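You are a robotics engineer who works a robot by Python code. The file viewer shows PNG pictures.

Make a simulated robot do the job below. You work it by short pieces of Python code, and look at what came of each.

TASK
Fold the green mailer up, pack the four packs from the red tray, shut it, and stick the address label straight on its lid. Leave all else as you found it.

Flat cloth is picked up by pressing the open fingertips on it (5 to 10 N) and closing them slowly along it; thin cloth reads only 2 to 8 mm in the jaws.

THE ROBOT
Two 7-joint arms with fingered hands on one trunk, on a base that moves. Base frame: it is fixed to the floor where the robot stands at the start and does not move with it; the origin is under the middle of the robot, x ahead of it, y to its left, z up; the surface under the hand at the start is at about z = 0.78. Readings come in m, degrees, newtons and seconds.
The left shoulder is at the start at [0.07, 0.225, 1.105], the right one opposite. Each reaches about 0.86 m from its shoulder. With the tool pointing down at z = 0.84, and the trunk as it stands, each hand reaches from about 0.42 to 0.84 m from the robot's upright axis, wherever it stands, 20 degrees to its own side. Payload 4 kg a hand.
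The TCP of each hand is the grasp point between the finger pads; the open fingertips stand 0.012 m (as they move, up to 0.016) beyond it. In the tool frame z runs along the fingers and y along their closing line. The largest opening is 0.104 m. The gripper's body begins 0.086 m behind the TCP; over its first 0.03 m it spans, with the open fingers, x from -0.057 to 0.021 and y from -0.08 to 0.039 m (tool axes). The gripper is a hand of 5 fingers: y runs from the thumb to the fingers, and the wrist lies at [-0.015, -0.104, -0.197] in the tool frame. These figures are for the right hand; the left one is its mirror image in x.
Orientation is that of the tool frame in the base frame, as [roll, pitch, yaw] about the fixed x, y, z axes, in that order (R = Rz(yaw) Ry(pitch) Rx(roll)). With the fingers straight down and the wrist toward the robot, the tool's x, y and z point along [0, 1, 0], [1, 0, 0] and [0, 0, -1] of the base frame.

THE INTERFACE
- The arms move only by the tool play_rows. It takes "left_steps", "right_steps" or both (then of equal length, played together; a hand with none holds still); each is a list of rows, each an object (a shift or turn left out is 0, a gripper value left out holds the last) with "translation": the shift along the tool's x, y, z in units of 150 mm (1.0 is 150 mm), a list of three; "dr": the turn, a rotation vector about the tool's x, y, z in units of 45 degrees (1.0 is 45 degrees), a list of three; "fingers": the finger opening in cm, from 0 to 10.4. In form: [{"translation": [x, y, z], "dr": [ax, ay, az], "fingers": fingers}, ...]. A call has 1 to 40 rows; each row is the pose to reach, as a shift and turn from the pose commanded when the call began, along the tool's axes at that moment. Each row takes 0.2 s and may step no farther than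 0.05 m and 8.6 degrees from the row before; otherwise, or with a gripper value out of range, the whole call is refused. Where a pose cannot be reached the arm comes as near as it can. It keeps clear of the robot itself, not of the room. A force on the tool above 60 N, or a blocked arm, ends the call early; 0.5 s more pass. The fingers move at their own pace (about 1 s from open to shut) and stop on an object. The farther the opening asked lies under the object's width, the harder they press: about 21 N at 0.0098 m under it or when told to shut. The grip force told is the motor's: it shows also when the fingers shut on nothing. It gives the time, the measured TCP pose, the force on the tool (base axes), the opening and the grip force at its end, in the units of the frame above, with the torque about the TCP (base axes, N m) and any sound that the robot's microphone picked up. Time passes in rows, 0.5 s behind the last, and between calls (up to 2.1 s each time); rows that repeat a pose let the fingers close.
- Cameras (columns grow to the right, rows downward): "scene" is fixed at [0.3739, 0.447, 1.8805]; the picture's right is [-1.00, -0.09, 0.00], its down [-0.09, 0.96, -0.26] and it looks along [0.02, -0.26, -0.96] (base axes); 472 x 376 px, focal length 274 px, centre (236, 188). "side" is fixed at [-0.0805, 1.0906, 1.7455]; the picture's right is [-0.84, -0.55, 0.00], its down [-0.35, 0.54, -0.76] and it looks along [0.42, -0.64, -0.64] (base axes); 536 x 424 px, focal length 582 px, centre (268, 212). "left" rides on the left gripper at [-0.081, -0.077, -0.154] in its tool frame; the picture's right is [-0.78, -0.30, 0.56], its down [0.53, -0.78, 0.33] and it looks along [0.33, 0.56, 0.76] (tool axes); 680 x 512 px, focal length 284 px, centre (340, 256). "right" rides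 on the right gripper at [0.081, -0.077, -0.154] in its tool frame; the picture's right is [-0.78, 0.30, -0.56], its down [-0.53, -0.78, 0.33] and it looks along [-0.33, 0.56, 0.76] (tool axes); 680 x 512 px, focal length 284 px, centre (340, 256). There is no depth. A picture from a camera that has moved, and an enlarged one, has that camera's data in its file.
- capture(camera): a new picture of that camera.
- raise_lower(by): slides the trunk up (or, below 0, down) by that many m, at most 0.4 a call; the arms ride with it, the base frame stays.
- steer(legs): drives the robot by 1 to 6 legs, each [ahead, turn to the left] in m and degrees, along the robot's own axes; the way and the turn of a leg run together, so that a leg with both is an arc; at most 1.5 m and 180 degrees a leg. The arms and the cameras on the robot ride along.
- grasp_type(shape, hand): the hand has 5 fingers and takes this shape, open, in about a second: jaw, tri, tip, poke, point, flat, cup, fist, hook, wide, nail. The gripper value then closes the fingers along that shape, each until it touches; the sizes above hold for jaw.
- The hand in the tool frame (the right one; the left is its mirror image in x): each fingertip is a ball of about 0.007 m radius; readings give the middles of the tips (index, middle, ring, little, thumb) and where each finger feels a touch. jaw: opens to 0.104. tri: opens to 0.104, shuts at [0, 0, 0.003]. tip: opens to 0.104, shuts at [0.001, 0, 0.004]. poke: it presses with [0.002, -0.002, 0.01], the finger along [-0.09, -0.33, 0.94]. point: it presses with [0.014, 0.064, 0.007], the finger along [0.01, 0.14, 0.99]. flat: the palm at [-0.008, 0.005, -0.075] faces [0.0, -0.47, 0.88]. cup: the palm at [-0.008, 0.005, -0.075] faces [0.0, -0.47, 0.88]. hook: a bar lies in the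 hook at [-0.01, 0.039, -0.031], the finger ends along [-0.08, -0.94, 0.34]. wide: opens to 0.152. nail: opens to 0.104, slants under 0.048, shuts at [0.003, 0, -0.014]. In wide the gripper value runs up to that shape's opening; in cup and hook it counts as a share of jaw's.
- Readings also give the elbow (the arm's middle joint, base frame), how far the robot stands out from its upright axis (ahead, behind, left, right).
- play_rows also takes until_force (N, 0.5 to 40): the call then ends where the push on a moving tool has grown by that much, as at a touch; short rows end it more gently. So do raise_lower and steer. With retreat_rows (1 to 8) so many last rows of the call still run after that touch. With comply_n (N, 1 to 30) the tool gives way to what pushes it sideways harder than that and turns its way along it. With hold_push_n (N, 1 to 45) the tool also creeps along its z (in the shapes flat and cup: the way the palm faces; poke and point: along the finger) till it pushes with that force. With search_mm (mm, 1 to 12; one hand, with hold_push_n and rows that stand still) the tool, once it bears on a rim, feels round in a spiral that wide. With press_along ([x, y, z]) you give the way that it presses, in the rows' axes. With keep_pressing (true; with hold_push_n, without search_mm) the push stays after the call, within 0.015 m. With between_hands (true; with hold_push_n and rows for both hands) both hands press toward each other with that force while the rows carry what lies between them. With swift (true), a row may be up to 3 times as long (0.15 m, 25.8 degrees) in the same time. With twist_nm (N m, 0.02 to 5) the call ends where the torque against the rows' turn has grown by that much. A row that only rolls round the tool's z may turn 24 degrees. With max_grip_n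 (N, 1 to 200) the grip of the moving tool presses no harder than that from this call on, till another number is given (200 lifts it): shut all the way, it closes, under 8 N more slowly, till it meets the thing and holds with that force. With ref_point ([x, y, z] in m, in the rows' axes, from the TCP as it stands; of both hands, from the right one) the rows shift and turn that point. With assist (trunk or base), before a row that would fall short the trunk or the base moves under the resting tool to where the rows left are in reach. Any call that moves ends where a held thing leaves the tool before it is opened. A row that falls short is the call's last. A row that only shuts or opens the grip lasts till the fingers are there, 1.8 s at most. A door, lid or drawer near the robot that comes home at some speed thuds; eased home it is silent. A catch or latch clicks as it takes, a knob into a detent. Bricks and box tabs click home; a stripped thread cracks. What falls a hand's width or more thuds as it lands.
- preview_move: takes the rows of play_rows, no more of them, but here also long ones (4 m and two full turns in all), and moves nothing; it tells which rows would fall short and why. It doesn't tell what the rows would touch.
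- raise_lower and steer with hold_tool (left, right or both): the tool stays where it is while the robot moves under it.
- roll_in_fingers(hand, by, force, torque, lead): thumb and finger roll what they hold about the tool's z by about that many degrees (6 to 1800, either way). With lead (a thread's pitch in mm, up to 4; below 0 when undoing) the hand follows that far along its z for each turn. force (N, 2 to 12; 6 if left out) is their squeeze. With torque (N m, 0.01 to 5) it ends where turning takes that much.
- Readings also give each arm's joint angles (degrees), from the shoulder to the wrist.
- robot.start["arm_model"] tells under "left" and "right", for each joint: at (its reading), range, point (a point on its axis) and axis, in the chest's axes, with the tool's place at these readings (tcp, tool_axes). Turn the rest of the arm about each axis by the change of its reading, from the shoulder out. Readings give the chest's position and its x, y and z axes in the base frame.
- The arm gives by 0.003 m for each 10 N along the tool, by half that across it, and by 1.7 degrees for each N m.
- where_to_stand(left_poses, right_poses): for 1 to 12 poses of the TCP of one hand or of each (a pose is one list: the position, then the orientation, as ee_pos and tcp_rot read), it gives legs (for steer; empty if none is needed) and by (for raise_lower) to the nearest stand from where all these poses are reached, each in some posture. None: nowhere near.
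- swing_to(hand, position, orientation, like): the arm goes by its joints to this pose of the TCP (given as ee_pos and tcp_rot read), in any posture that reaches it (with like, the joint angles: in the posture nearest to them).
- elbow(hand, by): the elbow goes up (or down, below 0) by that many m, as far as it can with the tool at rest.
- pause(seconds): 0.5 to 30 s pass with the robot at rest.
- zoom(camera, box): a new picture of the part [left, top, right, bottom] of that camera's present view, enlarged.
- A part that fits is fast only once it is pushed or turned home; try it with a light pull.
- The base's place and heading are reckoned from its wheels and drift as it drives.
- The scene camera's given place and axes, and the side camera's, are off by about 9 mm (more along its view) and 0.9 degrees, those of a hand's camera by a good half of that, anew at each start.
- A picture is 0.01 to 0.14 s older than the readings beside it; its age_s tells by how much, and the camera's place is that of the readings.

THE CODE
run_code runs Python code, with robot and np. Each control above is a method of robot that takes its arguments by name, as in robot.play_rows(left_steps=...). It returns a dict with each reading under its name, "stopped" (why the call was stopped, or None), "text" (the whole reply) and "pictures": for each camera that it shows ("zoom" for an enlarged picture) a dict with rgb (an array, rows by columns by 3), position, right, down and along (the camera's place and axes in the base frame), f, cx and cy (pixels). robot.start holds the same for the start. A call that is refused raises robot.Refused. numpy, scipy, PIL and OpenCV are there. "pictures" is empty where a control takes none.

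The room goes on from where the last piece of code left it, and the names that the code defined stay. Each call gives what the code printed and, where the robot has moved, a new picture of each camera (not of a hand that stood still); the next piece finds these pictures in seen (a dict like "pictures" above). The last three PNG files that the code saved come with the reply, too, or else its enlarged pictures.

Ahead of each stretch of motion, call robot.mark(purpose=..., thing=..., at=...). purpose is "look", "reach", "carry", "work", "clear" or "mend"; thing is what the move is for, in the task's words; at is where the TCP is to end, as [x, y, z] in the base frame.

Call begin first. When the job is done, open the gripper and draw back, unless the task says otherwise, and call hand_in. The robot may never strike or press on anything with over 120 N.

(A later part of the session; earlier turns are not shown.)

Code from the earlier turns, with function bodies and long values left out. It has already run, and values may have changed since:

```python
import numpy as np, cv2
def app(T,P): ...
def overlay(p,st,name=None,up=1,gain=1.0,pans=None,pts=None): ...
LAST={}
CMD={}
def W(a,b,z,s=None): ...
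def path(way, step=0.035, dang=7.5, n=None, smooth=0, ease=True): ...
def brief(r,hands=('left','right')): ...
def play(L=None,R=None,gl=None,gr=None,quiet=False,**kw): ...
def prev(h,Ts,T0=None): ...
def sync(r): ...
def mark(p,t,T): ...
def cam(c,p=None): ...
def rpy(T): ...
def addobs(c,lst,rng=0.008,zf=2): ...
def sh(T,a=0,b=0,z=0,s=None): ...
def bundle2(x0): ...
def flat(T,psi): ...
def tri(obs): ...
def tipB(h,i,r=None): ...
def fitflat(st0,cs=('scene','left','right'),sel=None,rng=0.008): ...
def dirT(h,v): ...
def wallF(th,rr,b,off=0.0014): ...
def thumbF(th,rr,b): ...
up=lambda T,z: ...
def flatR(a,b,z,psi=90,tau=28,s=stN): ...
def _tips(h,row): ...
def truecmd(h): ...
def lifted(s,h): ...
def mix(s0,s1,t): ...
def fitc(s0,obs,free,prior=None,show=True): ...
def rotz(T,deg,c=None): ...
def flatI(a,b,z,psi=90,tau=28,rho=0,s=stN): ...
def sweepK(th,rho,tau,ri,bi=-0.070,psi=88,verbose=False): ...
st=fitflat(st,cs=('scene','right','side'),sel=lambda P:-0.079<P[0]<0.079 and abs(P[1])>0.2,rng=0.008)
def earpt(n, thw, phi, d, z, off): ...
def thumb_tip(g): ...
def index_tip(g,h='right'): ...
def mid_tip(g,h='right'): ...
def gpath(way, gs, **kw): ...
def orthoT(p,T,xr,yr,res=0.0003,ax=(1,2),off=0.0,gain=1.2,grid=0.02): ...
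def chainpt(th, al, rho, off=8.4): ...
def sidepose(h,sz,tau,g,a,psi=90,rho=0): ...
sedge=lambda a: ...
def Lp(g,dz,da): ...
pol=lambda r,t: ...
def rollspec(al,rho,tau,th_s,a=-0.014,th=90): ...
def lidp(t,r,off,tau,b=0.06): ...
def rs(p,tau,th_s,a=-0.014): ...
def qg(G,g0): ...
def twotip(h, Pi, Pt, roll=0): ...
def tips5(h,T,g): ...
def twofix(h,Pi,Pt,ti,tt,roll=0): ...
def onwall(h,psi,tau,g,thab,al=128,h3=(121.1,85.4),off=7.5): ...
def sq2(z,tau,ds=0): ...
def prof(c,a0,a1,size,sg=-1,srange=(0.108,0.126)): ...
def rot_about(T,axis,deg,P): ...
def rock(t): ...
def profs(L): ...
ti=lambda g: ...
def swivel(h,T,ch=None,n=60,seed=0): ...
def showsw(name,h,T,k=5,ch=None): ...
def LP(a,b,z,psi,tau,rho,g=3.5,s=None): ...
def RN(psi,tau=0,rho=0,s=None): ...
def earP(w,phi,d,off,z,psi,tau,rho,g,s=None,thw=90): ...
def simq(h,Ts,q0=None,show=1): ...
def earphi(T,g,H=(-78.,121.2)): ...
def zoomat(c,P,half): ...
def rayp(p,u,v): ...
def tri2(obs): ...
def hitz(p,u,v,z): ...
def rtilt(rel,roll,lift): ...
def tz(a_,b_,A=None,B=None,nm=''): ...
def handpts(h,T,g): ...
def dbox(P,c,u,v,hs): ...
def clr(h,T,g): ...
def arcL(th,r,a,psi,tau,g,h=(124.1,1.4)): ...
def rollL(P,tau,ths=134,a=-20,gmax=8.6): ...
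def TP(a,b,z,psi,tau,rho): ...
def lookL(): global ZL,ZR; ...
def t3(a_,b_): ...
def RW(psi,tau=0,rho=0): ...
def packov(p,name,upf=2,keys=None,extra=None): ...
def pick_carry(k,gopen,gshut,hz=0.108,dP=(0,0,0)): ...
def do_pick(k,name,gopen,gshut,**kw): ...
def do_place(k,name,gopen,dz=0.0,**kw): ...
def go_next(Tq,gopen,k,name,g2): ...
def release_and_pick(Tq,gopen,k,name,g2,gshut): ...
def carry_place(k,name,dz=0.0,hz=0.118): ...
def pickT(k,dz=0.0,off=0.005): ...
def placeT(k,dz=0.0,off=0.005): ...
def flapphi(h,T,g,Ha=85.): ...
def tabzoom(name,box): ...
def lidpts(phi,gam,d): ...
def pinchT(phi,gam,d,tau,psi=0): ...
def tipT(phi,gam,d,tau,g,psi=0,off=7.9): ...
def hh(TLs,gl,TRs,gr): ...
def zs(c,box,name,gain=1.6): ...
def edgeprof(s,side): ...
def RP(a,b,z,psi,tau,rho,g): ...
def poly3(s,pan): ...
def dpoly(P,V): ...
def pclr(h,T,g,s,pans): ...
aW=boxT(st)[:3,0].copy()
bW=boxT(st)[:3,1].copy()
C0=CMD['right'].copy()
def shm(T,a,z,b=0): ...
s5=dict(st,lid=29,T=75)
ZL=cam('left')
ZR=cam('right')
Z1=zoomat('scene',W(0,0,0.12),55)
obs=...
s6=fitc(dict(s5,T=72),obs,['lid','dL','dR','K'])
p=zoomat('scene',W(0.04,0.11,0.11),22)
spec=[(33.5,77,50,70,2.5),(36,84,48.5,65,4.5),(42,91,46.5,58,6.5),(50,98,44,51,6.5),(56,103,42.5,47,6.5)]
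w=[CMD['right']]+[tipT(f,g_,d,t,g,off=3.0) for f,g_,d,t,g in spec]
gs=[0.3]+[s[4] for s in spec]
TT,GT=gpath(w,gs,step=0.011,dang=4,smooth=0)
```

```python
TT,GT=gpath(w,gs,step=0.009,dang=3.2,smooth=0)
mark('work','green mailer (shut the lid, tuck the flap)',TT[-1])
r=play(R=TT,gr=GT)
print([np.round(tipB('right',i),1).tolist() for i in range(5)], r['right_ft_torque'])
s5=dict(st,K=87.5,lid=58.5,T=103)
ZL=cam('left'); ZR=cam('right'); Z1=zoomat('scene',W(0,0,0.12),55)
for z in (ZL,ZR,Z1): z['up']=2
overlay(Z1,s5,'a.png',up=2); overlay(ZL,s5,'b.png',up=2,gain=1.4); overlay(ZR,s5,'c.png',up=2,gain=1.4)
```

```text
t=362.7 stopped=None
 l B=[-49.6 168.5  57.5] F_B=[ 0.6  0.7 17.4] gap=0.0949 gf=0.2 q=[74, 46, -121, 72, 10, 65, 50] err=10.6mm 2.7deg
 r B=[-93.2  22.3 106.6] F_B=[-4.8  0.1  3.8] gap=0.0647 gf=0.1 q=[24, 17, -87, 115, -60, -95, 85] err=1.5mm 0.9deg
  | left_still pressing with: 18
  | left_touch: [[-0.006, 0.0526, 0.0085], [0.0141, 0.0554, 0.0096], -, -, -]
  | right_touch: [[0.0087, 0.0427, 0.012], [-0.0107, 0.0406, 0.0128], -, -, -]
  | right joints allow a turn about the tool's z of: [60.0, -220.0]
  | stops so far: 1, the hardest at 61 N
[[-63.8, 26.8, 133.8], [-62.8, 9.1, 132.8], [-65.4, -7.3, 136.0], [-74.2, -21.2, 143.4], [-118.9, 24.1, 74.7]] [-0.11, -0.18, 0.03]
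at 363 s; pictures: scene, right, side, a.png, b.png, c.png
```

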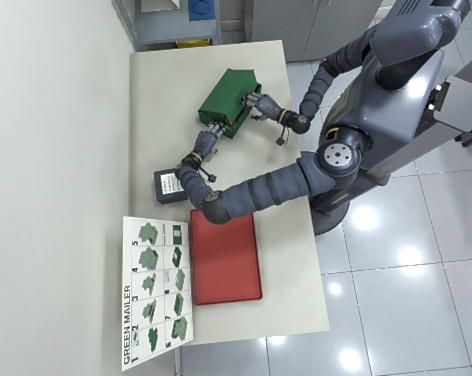

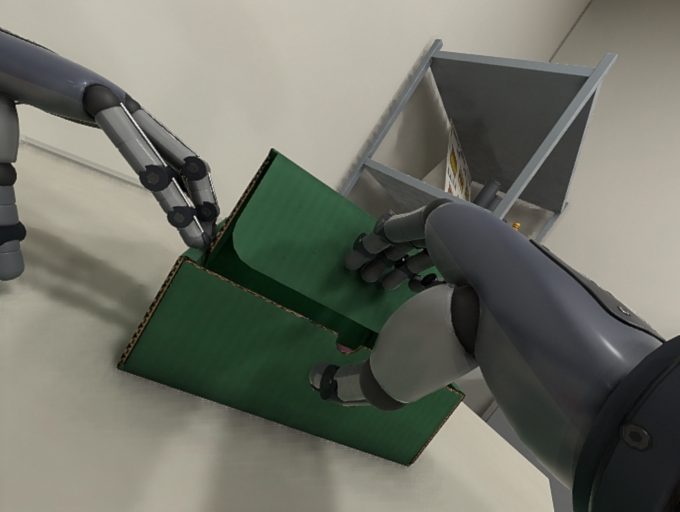

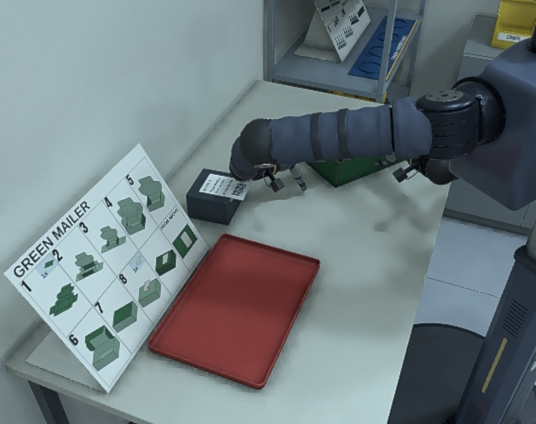

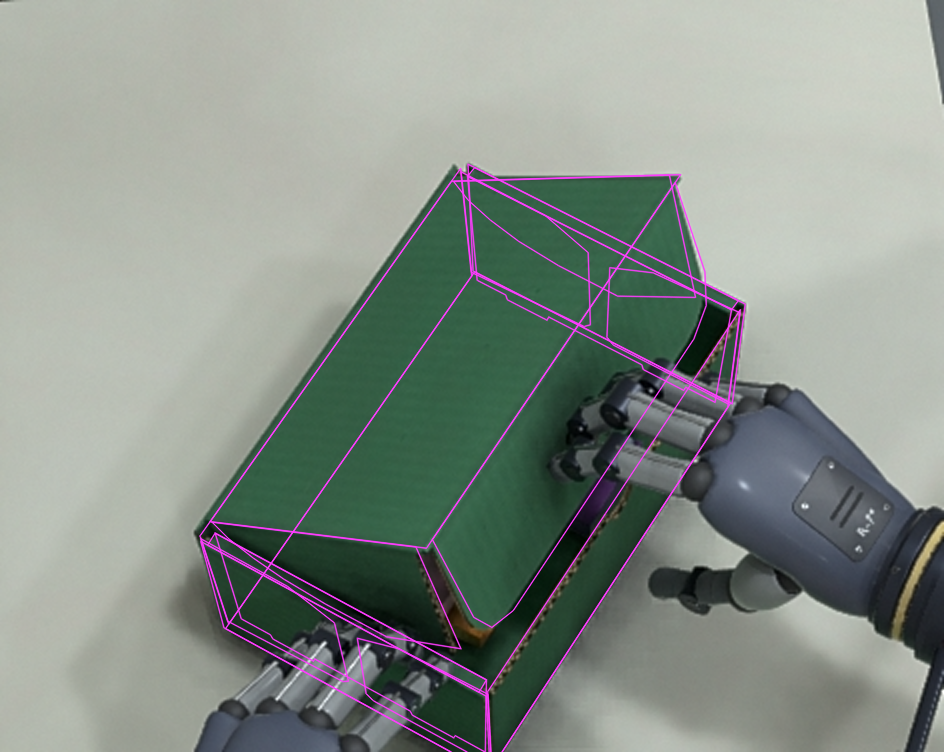

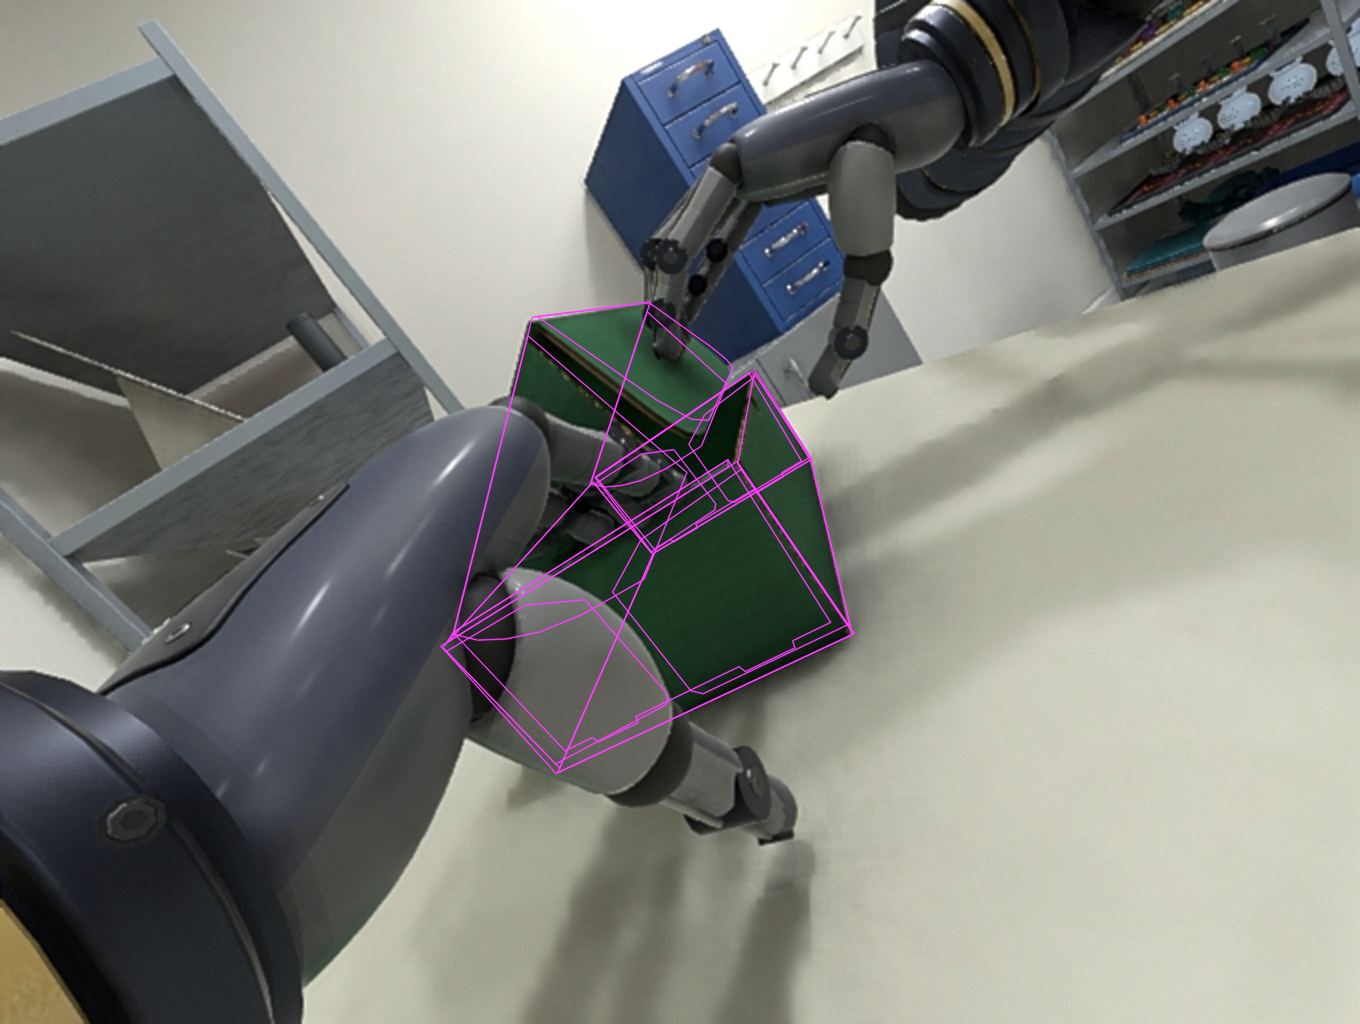

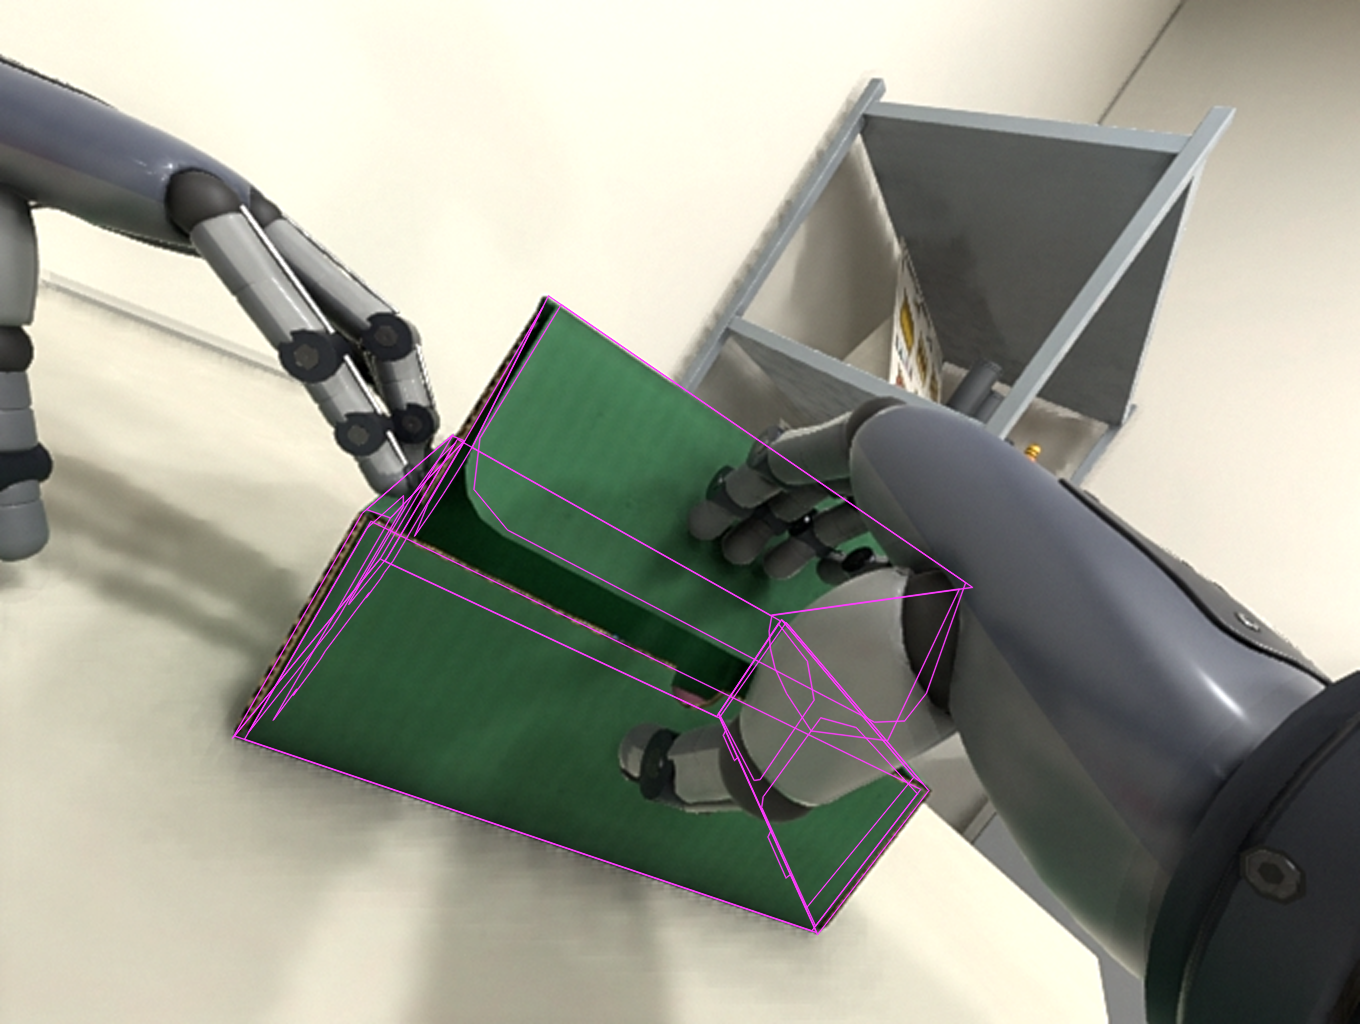

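```python
spec=[(61,105.5,41.5,45,6.5),(66,103.5,41,45,6.5),(71.5,100.5,41,45,6.5)]
w=[CMD['right']]+[tipT(f,g_,d,t,g,off=3.5) for f,g_,d,t,g in spec]
TT=path(w,step=0.008,dang=3,smooth=0)
print([tips5('right',T,6.5)[0] for T in TT],clr('right',TT[-1],6.5))
mark('work','green mailer (shut the lid, tuck the flap)',TT[-1])
r=play(R=TT,gr=6.5,until_force=10)
print([np.round(tipB('right',i),1).tolist() for i in range(5)], r['right_ft_torque'])
s5=dict(st,K=87.5,lid=74,T=100.5)
ZL=cam('left'); ZR=cam('right'); Z1=zoomat('scene',W(0,0,0.12),55)
for z in (ZL,ZR,Z1): z['up']=2
overlay(Z1,s5,'a.png',up=2); overlay(ZL,s5,'b.png',up=2,gain=1.4); overlay(ZR,s5,'c.png',up=2,gain=1.4)
```

```text
[[-64, 26, 128], [-65, 26, 120], [-68, 26, 112], [-70, 26, 105], [-72, 26, 97], [-73, 26, 93]] [330, 349, 442, 31]
t=364.8 stopped=None
 l B=[-48.3 168.1  57.6] F_B=[ 0.6 -0.1 19.3] gap=0.0938 gf=0.1 q=[74, 46, -121, 72, 10, 65, 50] err=11.0mm 2.5deg
 r B=[-103.1   20.9   69.4] F_B=[-2.3  0.2  1.3] gap=0.0645 gf=0.0 q=[21, 17, -88, 111, -61, -93, 89] err=1.8mm 0.5deg
  | left_still pressing with: 18
  | left_touch: [[-0.0069, 0.0509, 0.0086], [0.0143, 0.0556, 0.0096], -, -, -]
  | right_touch: [[0.0104, 0.042, 0.0112], -, -, -, -]
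  | right joints allow a turn about the tool's z of: [70.0, -200.0]
  | stops so far: 1, the hardest at 61 N
[[-72.7, 25.6, 95.3], [-73.3, 9.4, 95.0], [-74.1, -8.5, 97.7], [-82.6, -22.5, 105.5], [-130.2, 22.7, 38.6]] [-0.04, -0.13, 0.03]
at 365 s; pictures: scene, right, side, a.png, b.png, c.png
```

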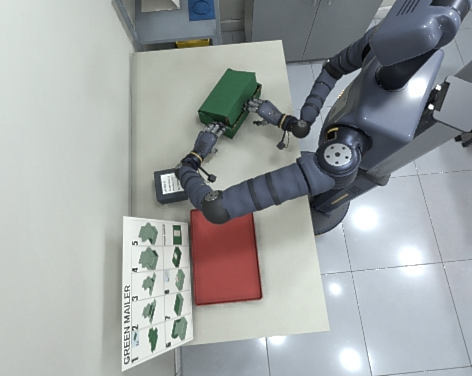

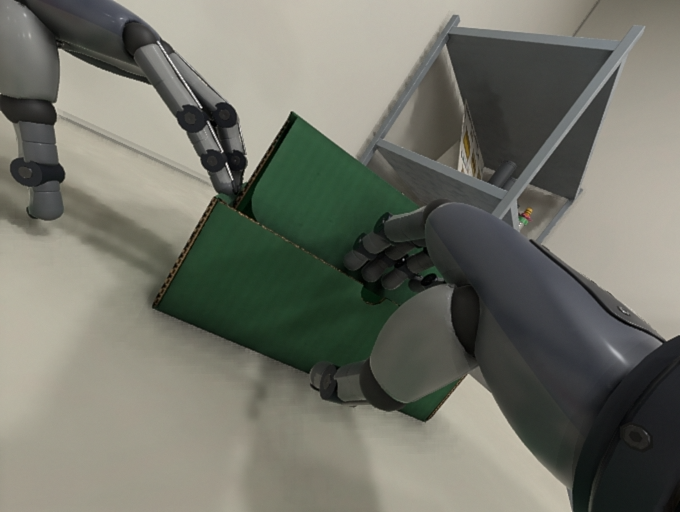

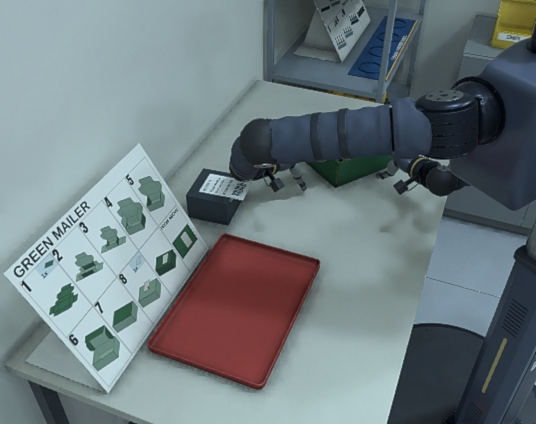

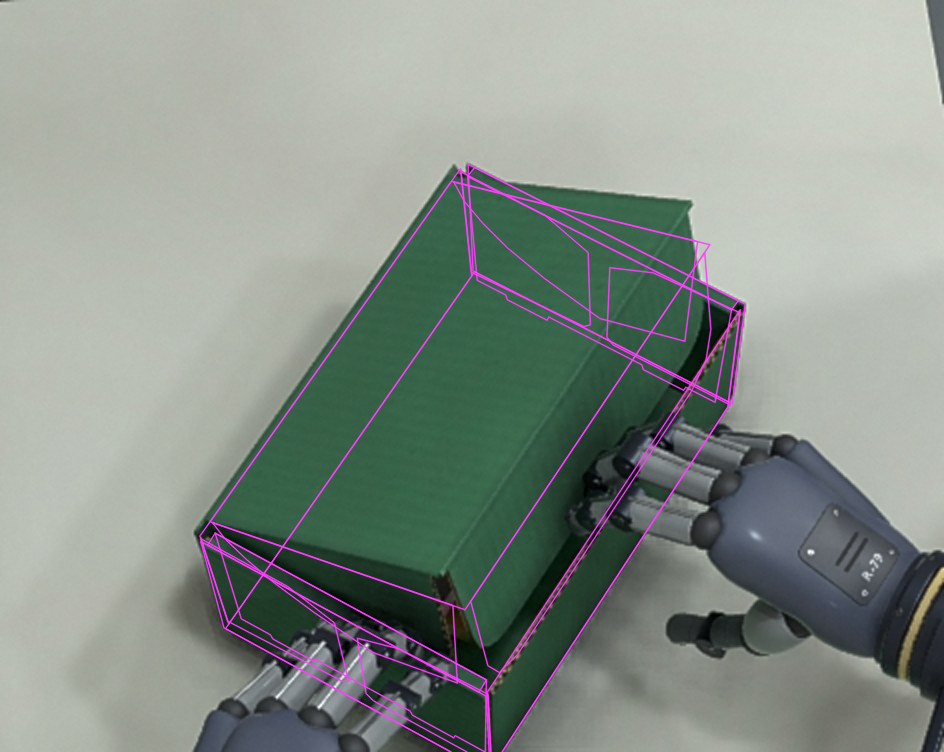

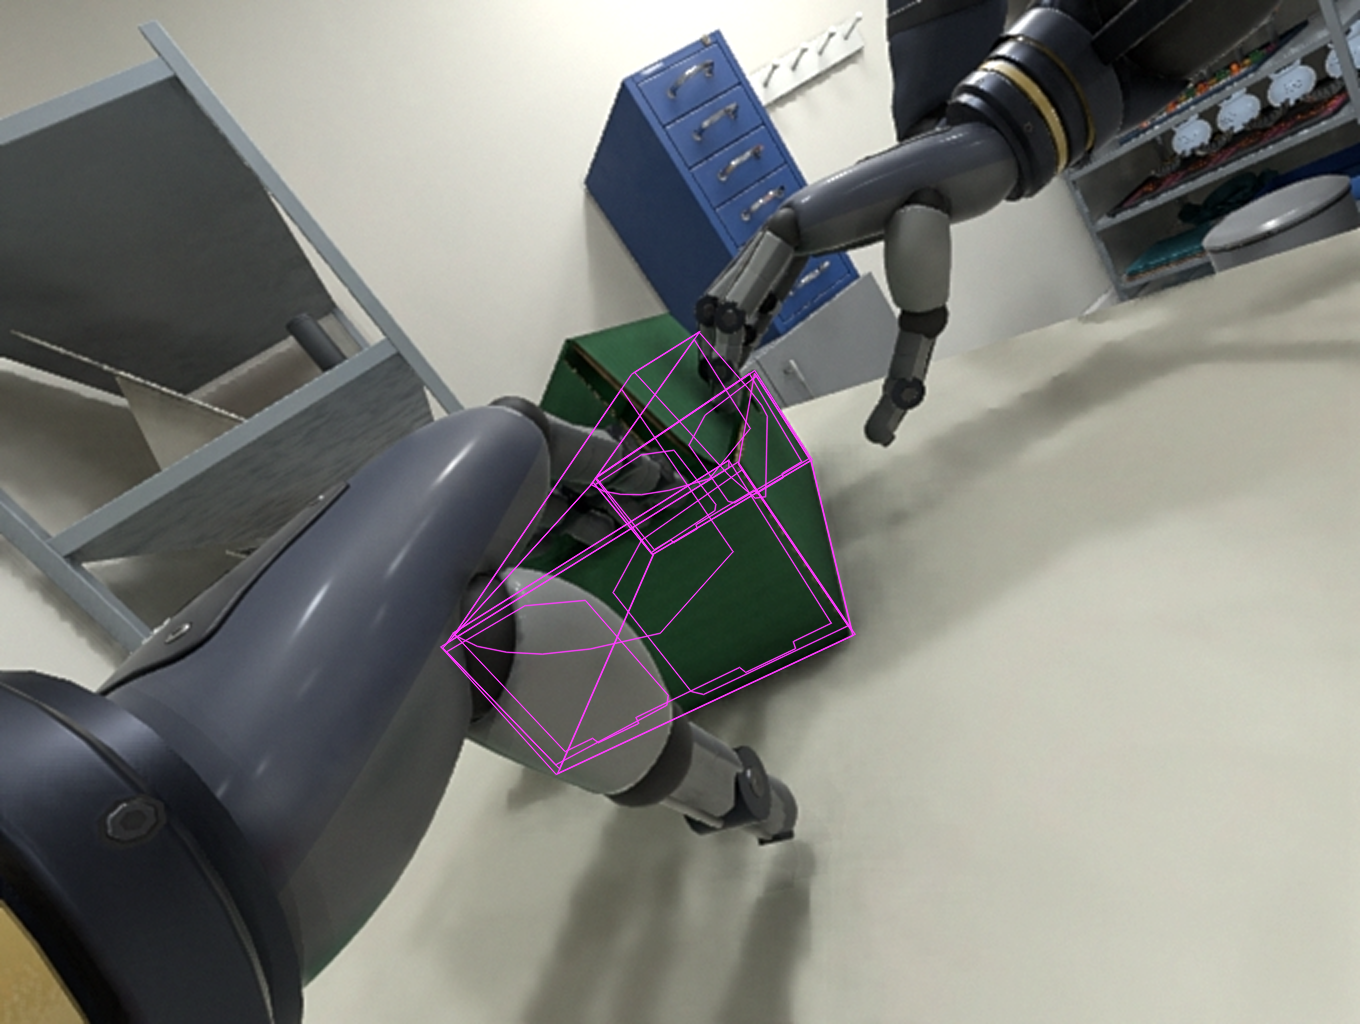

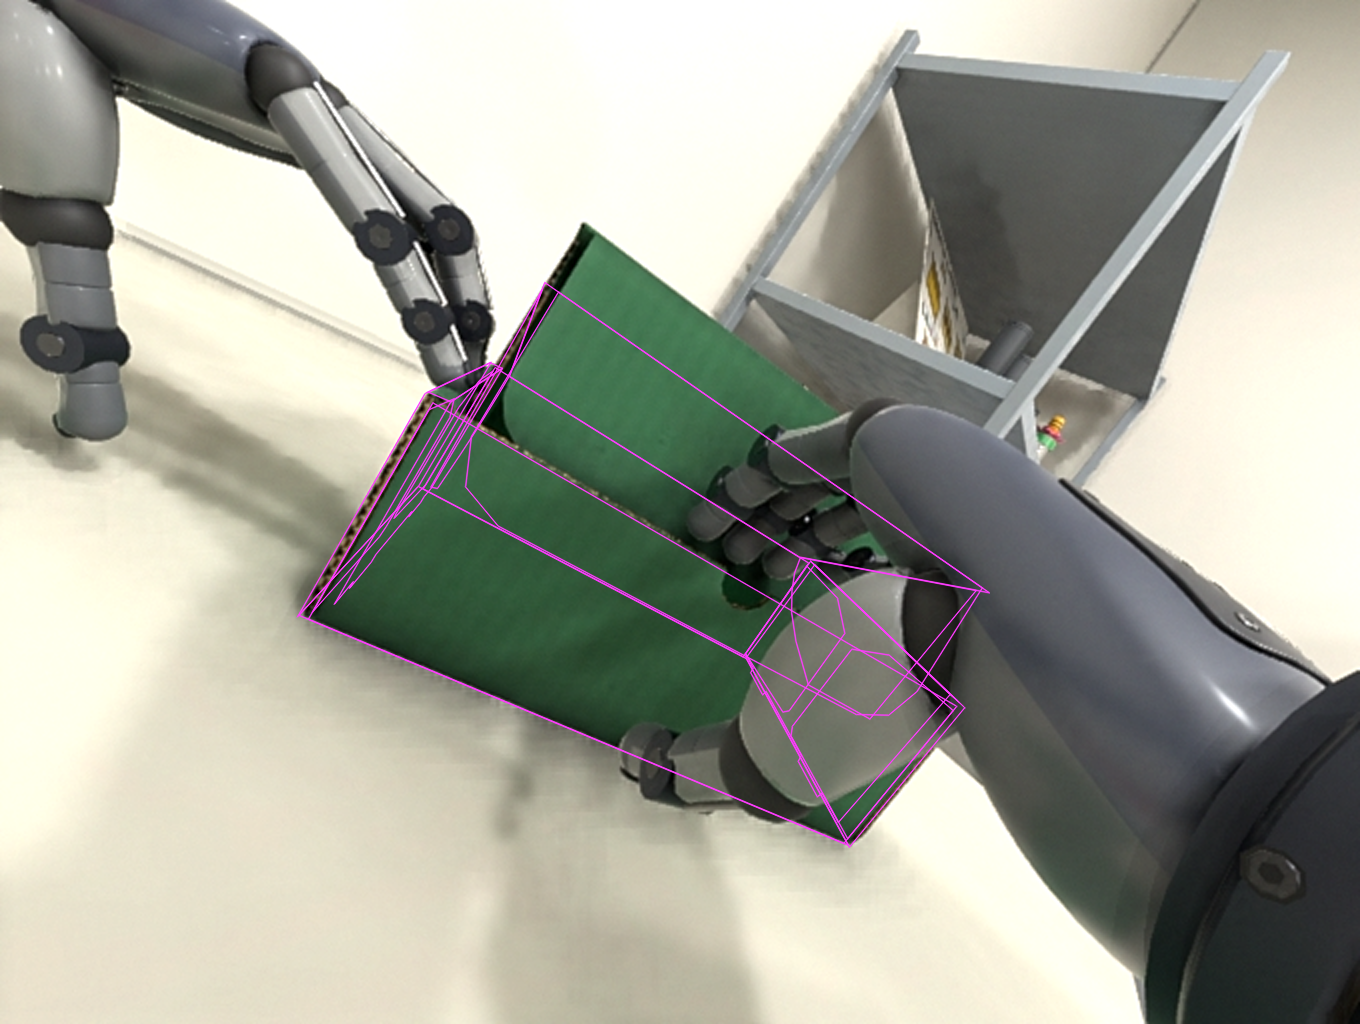

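```python
obs=[(ZR,585,225,'lid',(316.8,112.2)),(Z1,692,203,'lid',(316.8,-112.2)),(Z1,441,572,'lid',(316.8,112.2)),(ZL,569,340,'lid',(316.8,112.2)),(ZL,668,314,'lid',(316.8,-112.2)),(Z1,455,167,'K',(162.4,-121.2)),(Z1,196,532,'K',(162.4,121.2))]
s6=fitc(dict(s5,lid=65,T=103),obs,['lid','K'])
print(np.round(poly3(s6,'T')).astype(int).tolist()); print(np.round(poly3(s6,'lid')).astype(int).tolist())
overlay(ZR,s6,'c.png',up=2,gain=1.4); overlay(Z1,s6,'a.png',up=2,gain=1.3)
CL=truecmd('left'); print(tips5('left',CL,9.6),[np.round(tipB('left',i),1).tolist() for i in range(5)])
```

```text
{'lid': (64.7, 0.9), 'K': (87.1, 0.7)} res mm [0.8 1.6 1.2 0.7 1.  2.7 2.7]
[[-54, 107, 158], [-68, 107, 105], [-72, 101, 90], [-74, 85, 84], [-74, -85, 84], [-72, -101, 90], [-68, -107, 105], [-54, -107, 158]]
[[84, 112, 86], [-52, 112, 159], [-52, -112, 159], [84, -112, 86]]
[[-55, 125, 77], [-38, 124, 76], [-21, 126, 79], [-5, 134, 88], [-54, 211, 8]] [[-51.9, 125.8, 90.0], [-35.8, 123.7, 90.2], [-19.9, 125.9, 93.0], [-2.9, 139.7, 104.2], [-50.6, 208.9, 18.4]]
at 365 s; pictures: scene, side, c.png, a.png
```

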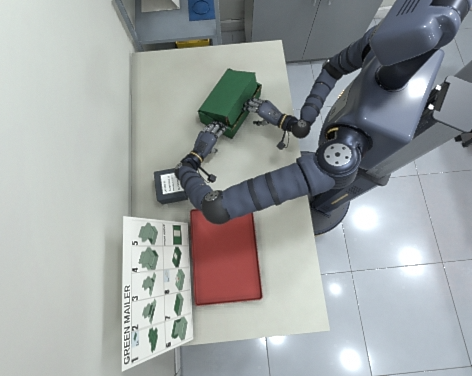

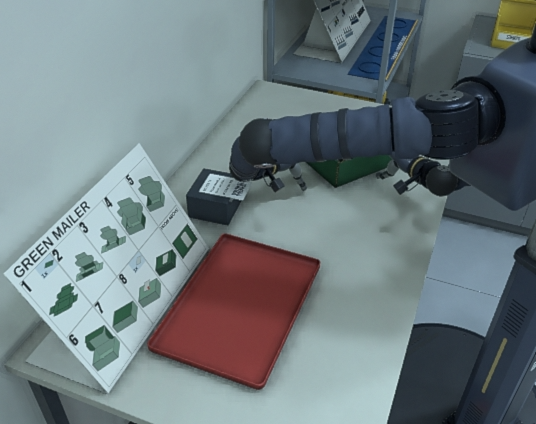

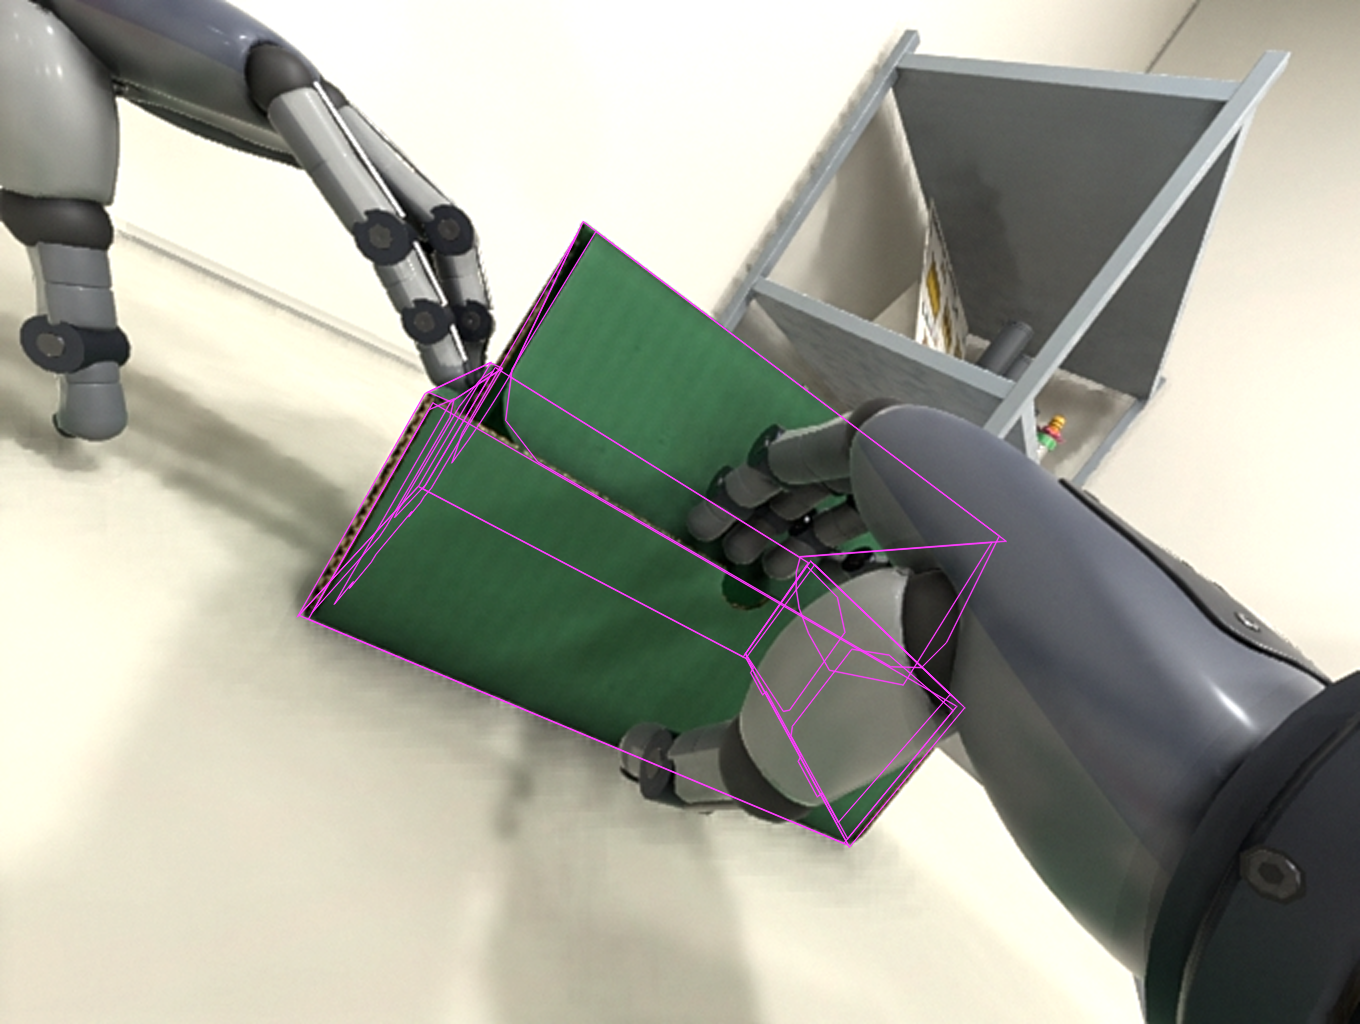

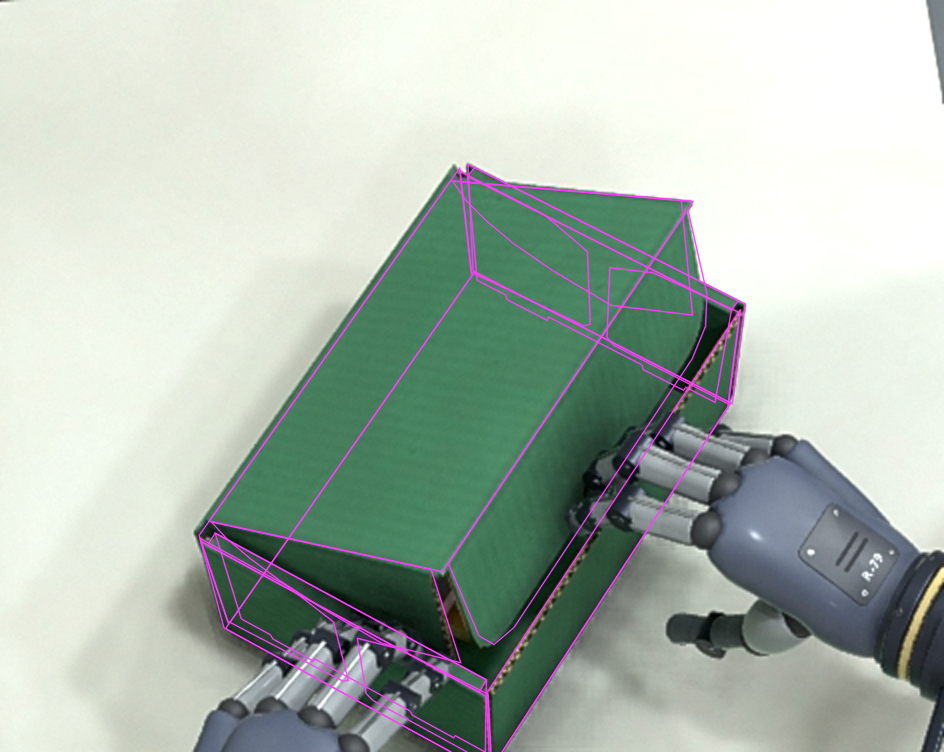

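```python
C0=CMD['right'].copy(); Pi=app(C0,index_tip(0.065,'right'))
TT=[rot_about(C0,aW,x,Pi) for x in (3,8,13,17,19)]
TT=[shm(T,0.25*(i+1),0) for i,T in enumerate(TT)]
for T in TT: print(tips5('right',T,6.5),clr('right',T,6.5))
print(prev('right',TT))
mark('work','green mailer (hold the flap in, steady the front wall)',TT[-1])
r=play(R=TT,gr=6.5)
print([np.round(tipB('right',i),1).tolist() for i in range(5)], r['right_ft_torque'])
ZL=cam('left'); ZR=cam('right'); Z1=zoomat('scene',W(0,0,0.12),55)
for z in (ZL,ZR,Z1): z['up']=2
overlay(Z1,s6,'a.png',up=2); overlay(ZR,s6,'c.png',up=2,gain=1.4); zs('left',[270,130,430,250],'b.png',1.8)
```

```text
[[-72, 26, 93], [-72, 9, 91], [-75, -7, 93], [-83, -24, 101], [-130, 26, 37]] [332, 347, 445, 31]
[[-72, 26, 93], [-72, 10, 90], [-74, -7, 91], [-83, -24, 97], [-129, 31, 37]] [332, 342, 450, 31]
[[-72, 26, 93], [-71, 10, 89], [-74, -7, 88], [-82, -24, 93], [-129, 36, 38]] [328, 338, 455, 31]
[[-72, 26, 93], [-71, 10, 87], [-74, -6, 85], [-82, -24, 89], [-129, 39, 39]] [324, 334, 459, 32]
[[-71, 26, 93], [-71, 10, 87], [-74, -6, 84], [-82, -24, 87], [-129, 41, 39]] [322, 332, 461, 33]
every row is in reach
right fingertips at the last pose, as now bent (base frame): [[0.416, -0.147, 0.873], [0.409, -0.161, 0.868], [0.4, -0.176, 0.864], [0.386, -0.188, 0.867], [0.37, -0.108, 0.819]]
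t=366.3 stopped=None
 l B=[-48.  168.3  58. ] F_B=[ 0.8  0.4 17.6] gap=0.0961 gf=0.0 q=[74, 46, -121, 72, 10, 65, 50] err=11.4mm 2.5deg
 r B=[-102.3   29.4   68.9] F_B=[-1.4  0.4  2.9] gap=0.0642 gf=0.1 q=[19, 19, -87, 111, -62, -89, 109] err=1.4mm 0.4deg
  | left_still pressing with: 18
  | left_touch: [[-0.006, 0.0515, 0.0092], [0.0143, 0.0554, 0.0107], -, -, -]
  | right_touch: [[0.001, 0.0426, 0.0109], -, [-0.032, 0.037, -0.0042], [-0.0428, 0.0399, -0.0088], -]
  | right joints allow a turn about the tool's z of: [80.0, -200.0]
  | stops so far: 1, the hardest at 61 N
[[-71.9, 25.4, 94.9], [-72.5, 10.2, 89.4], [-73.3, -7.6, 86.2], [-81.4, -24.0, 89.8], [-129.4, 40.9, 40.3]] [-0.13, -0.09, 0.03]
at 366 s; pictures: scene, right, side, a.png, c.png, b.png
```

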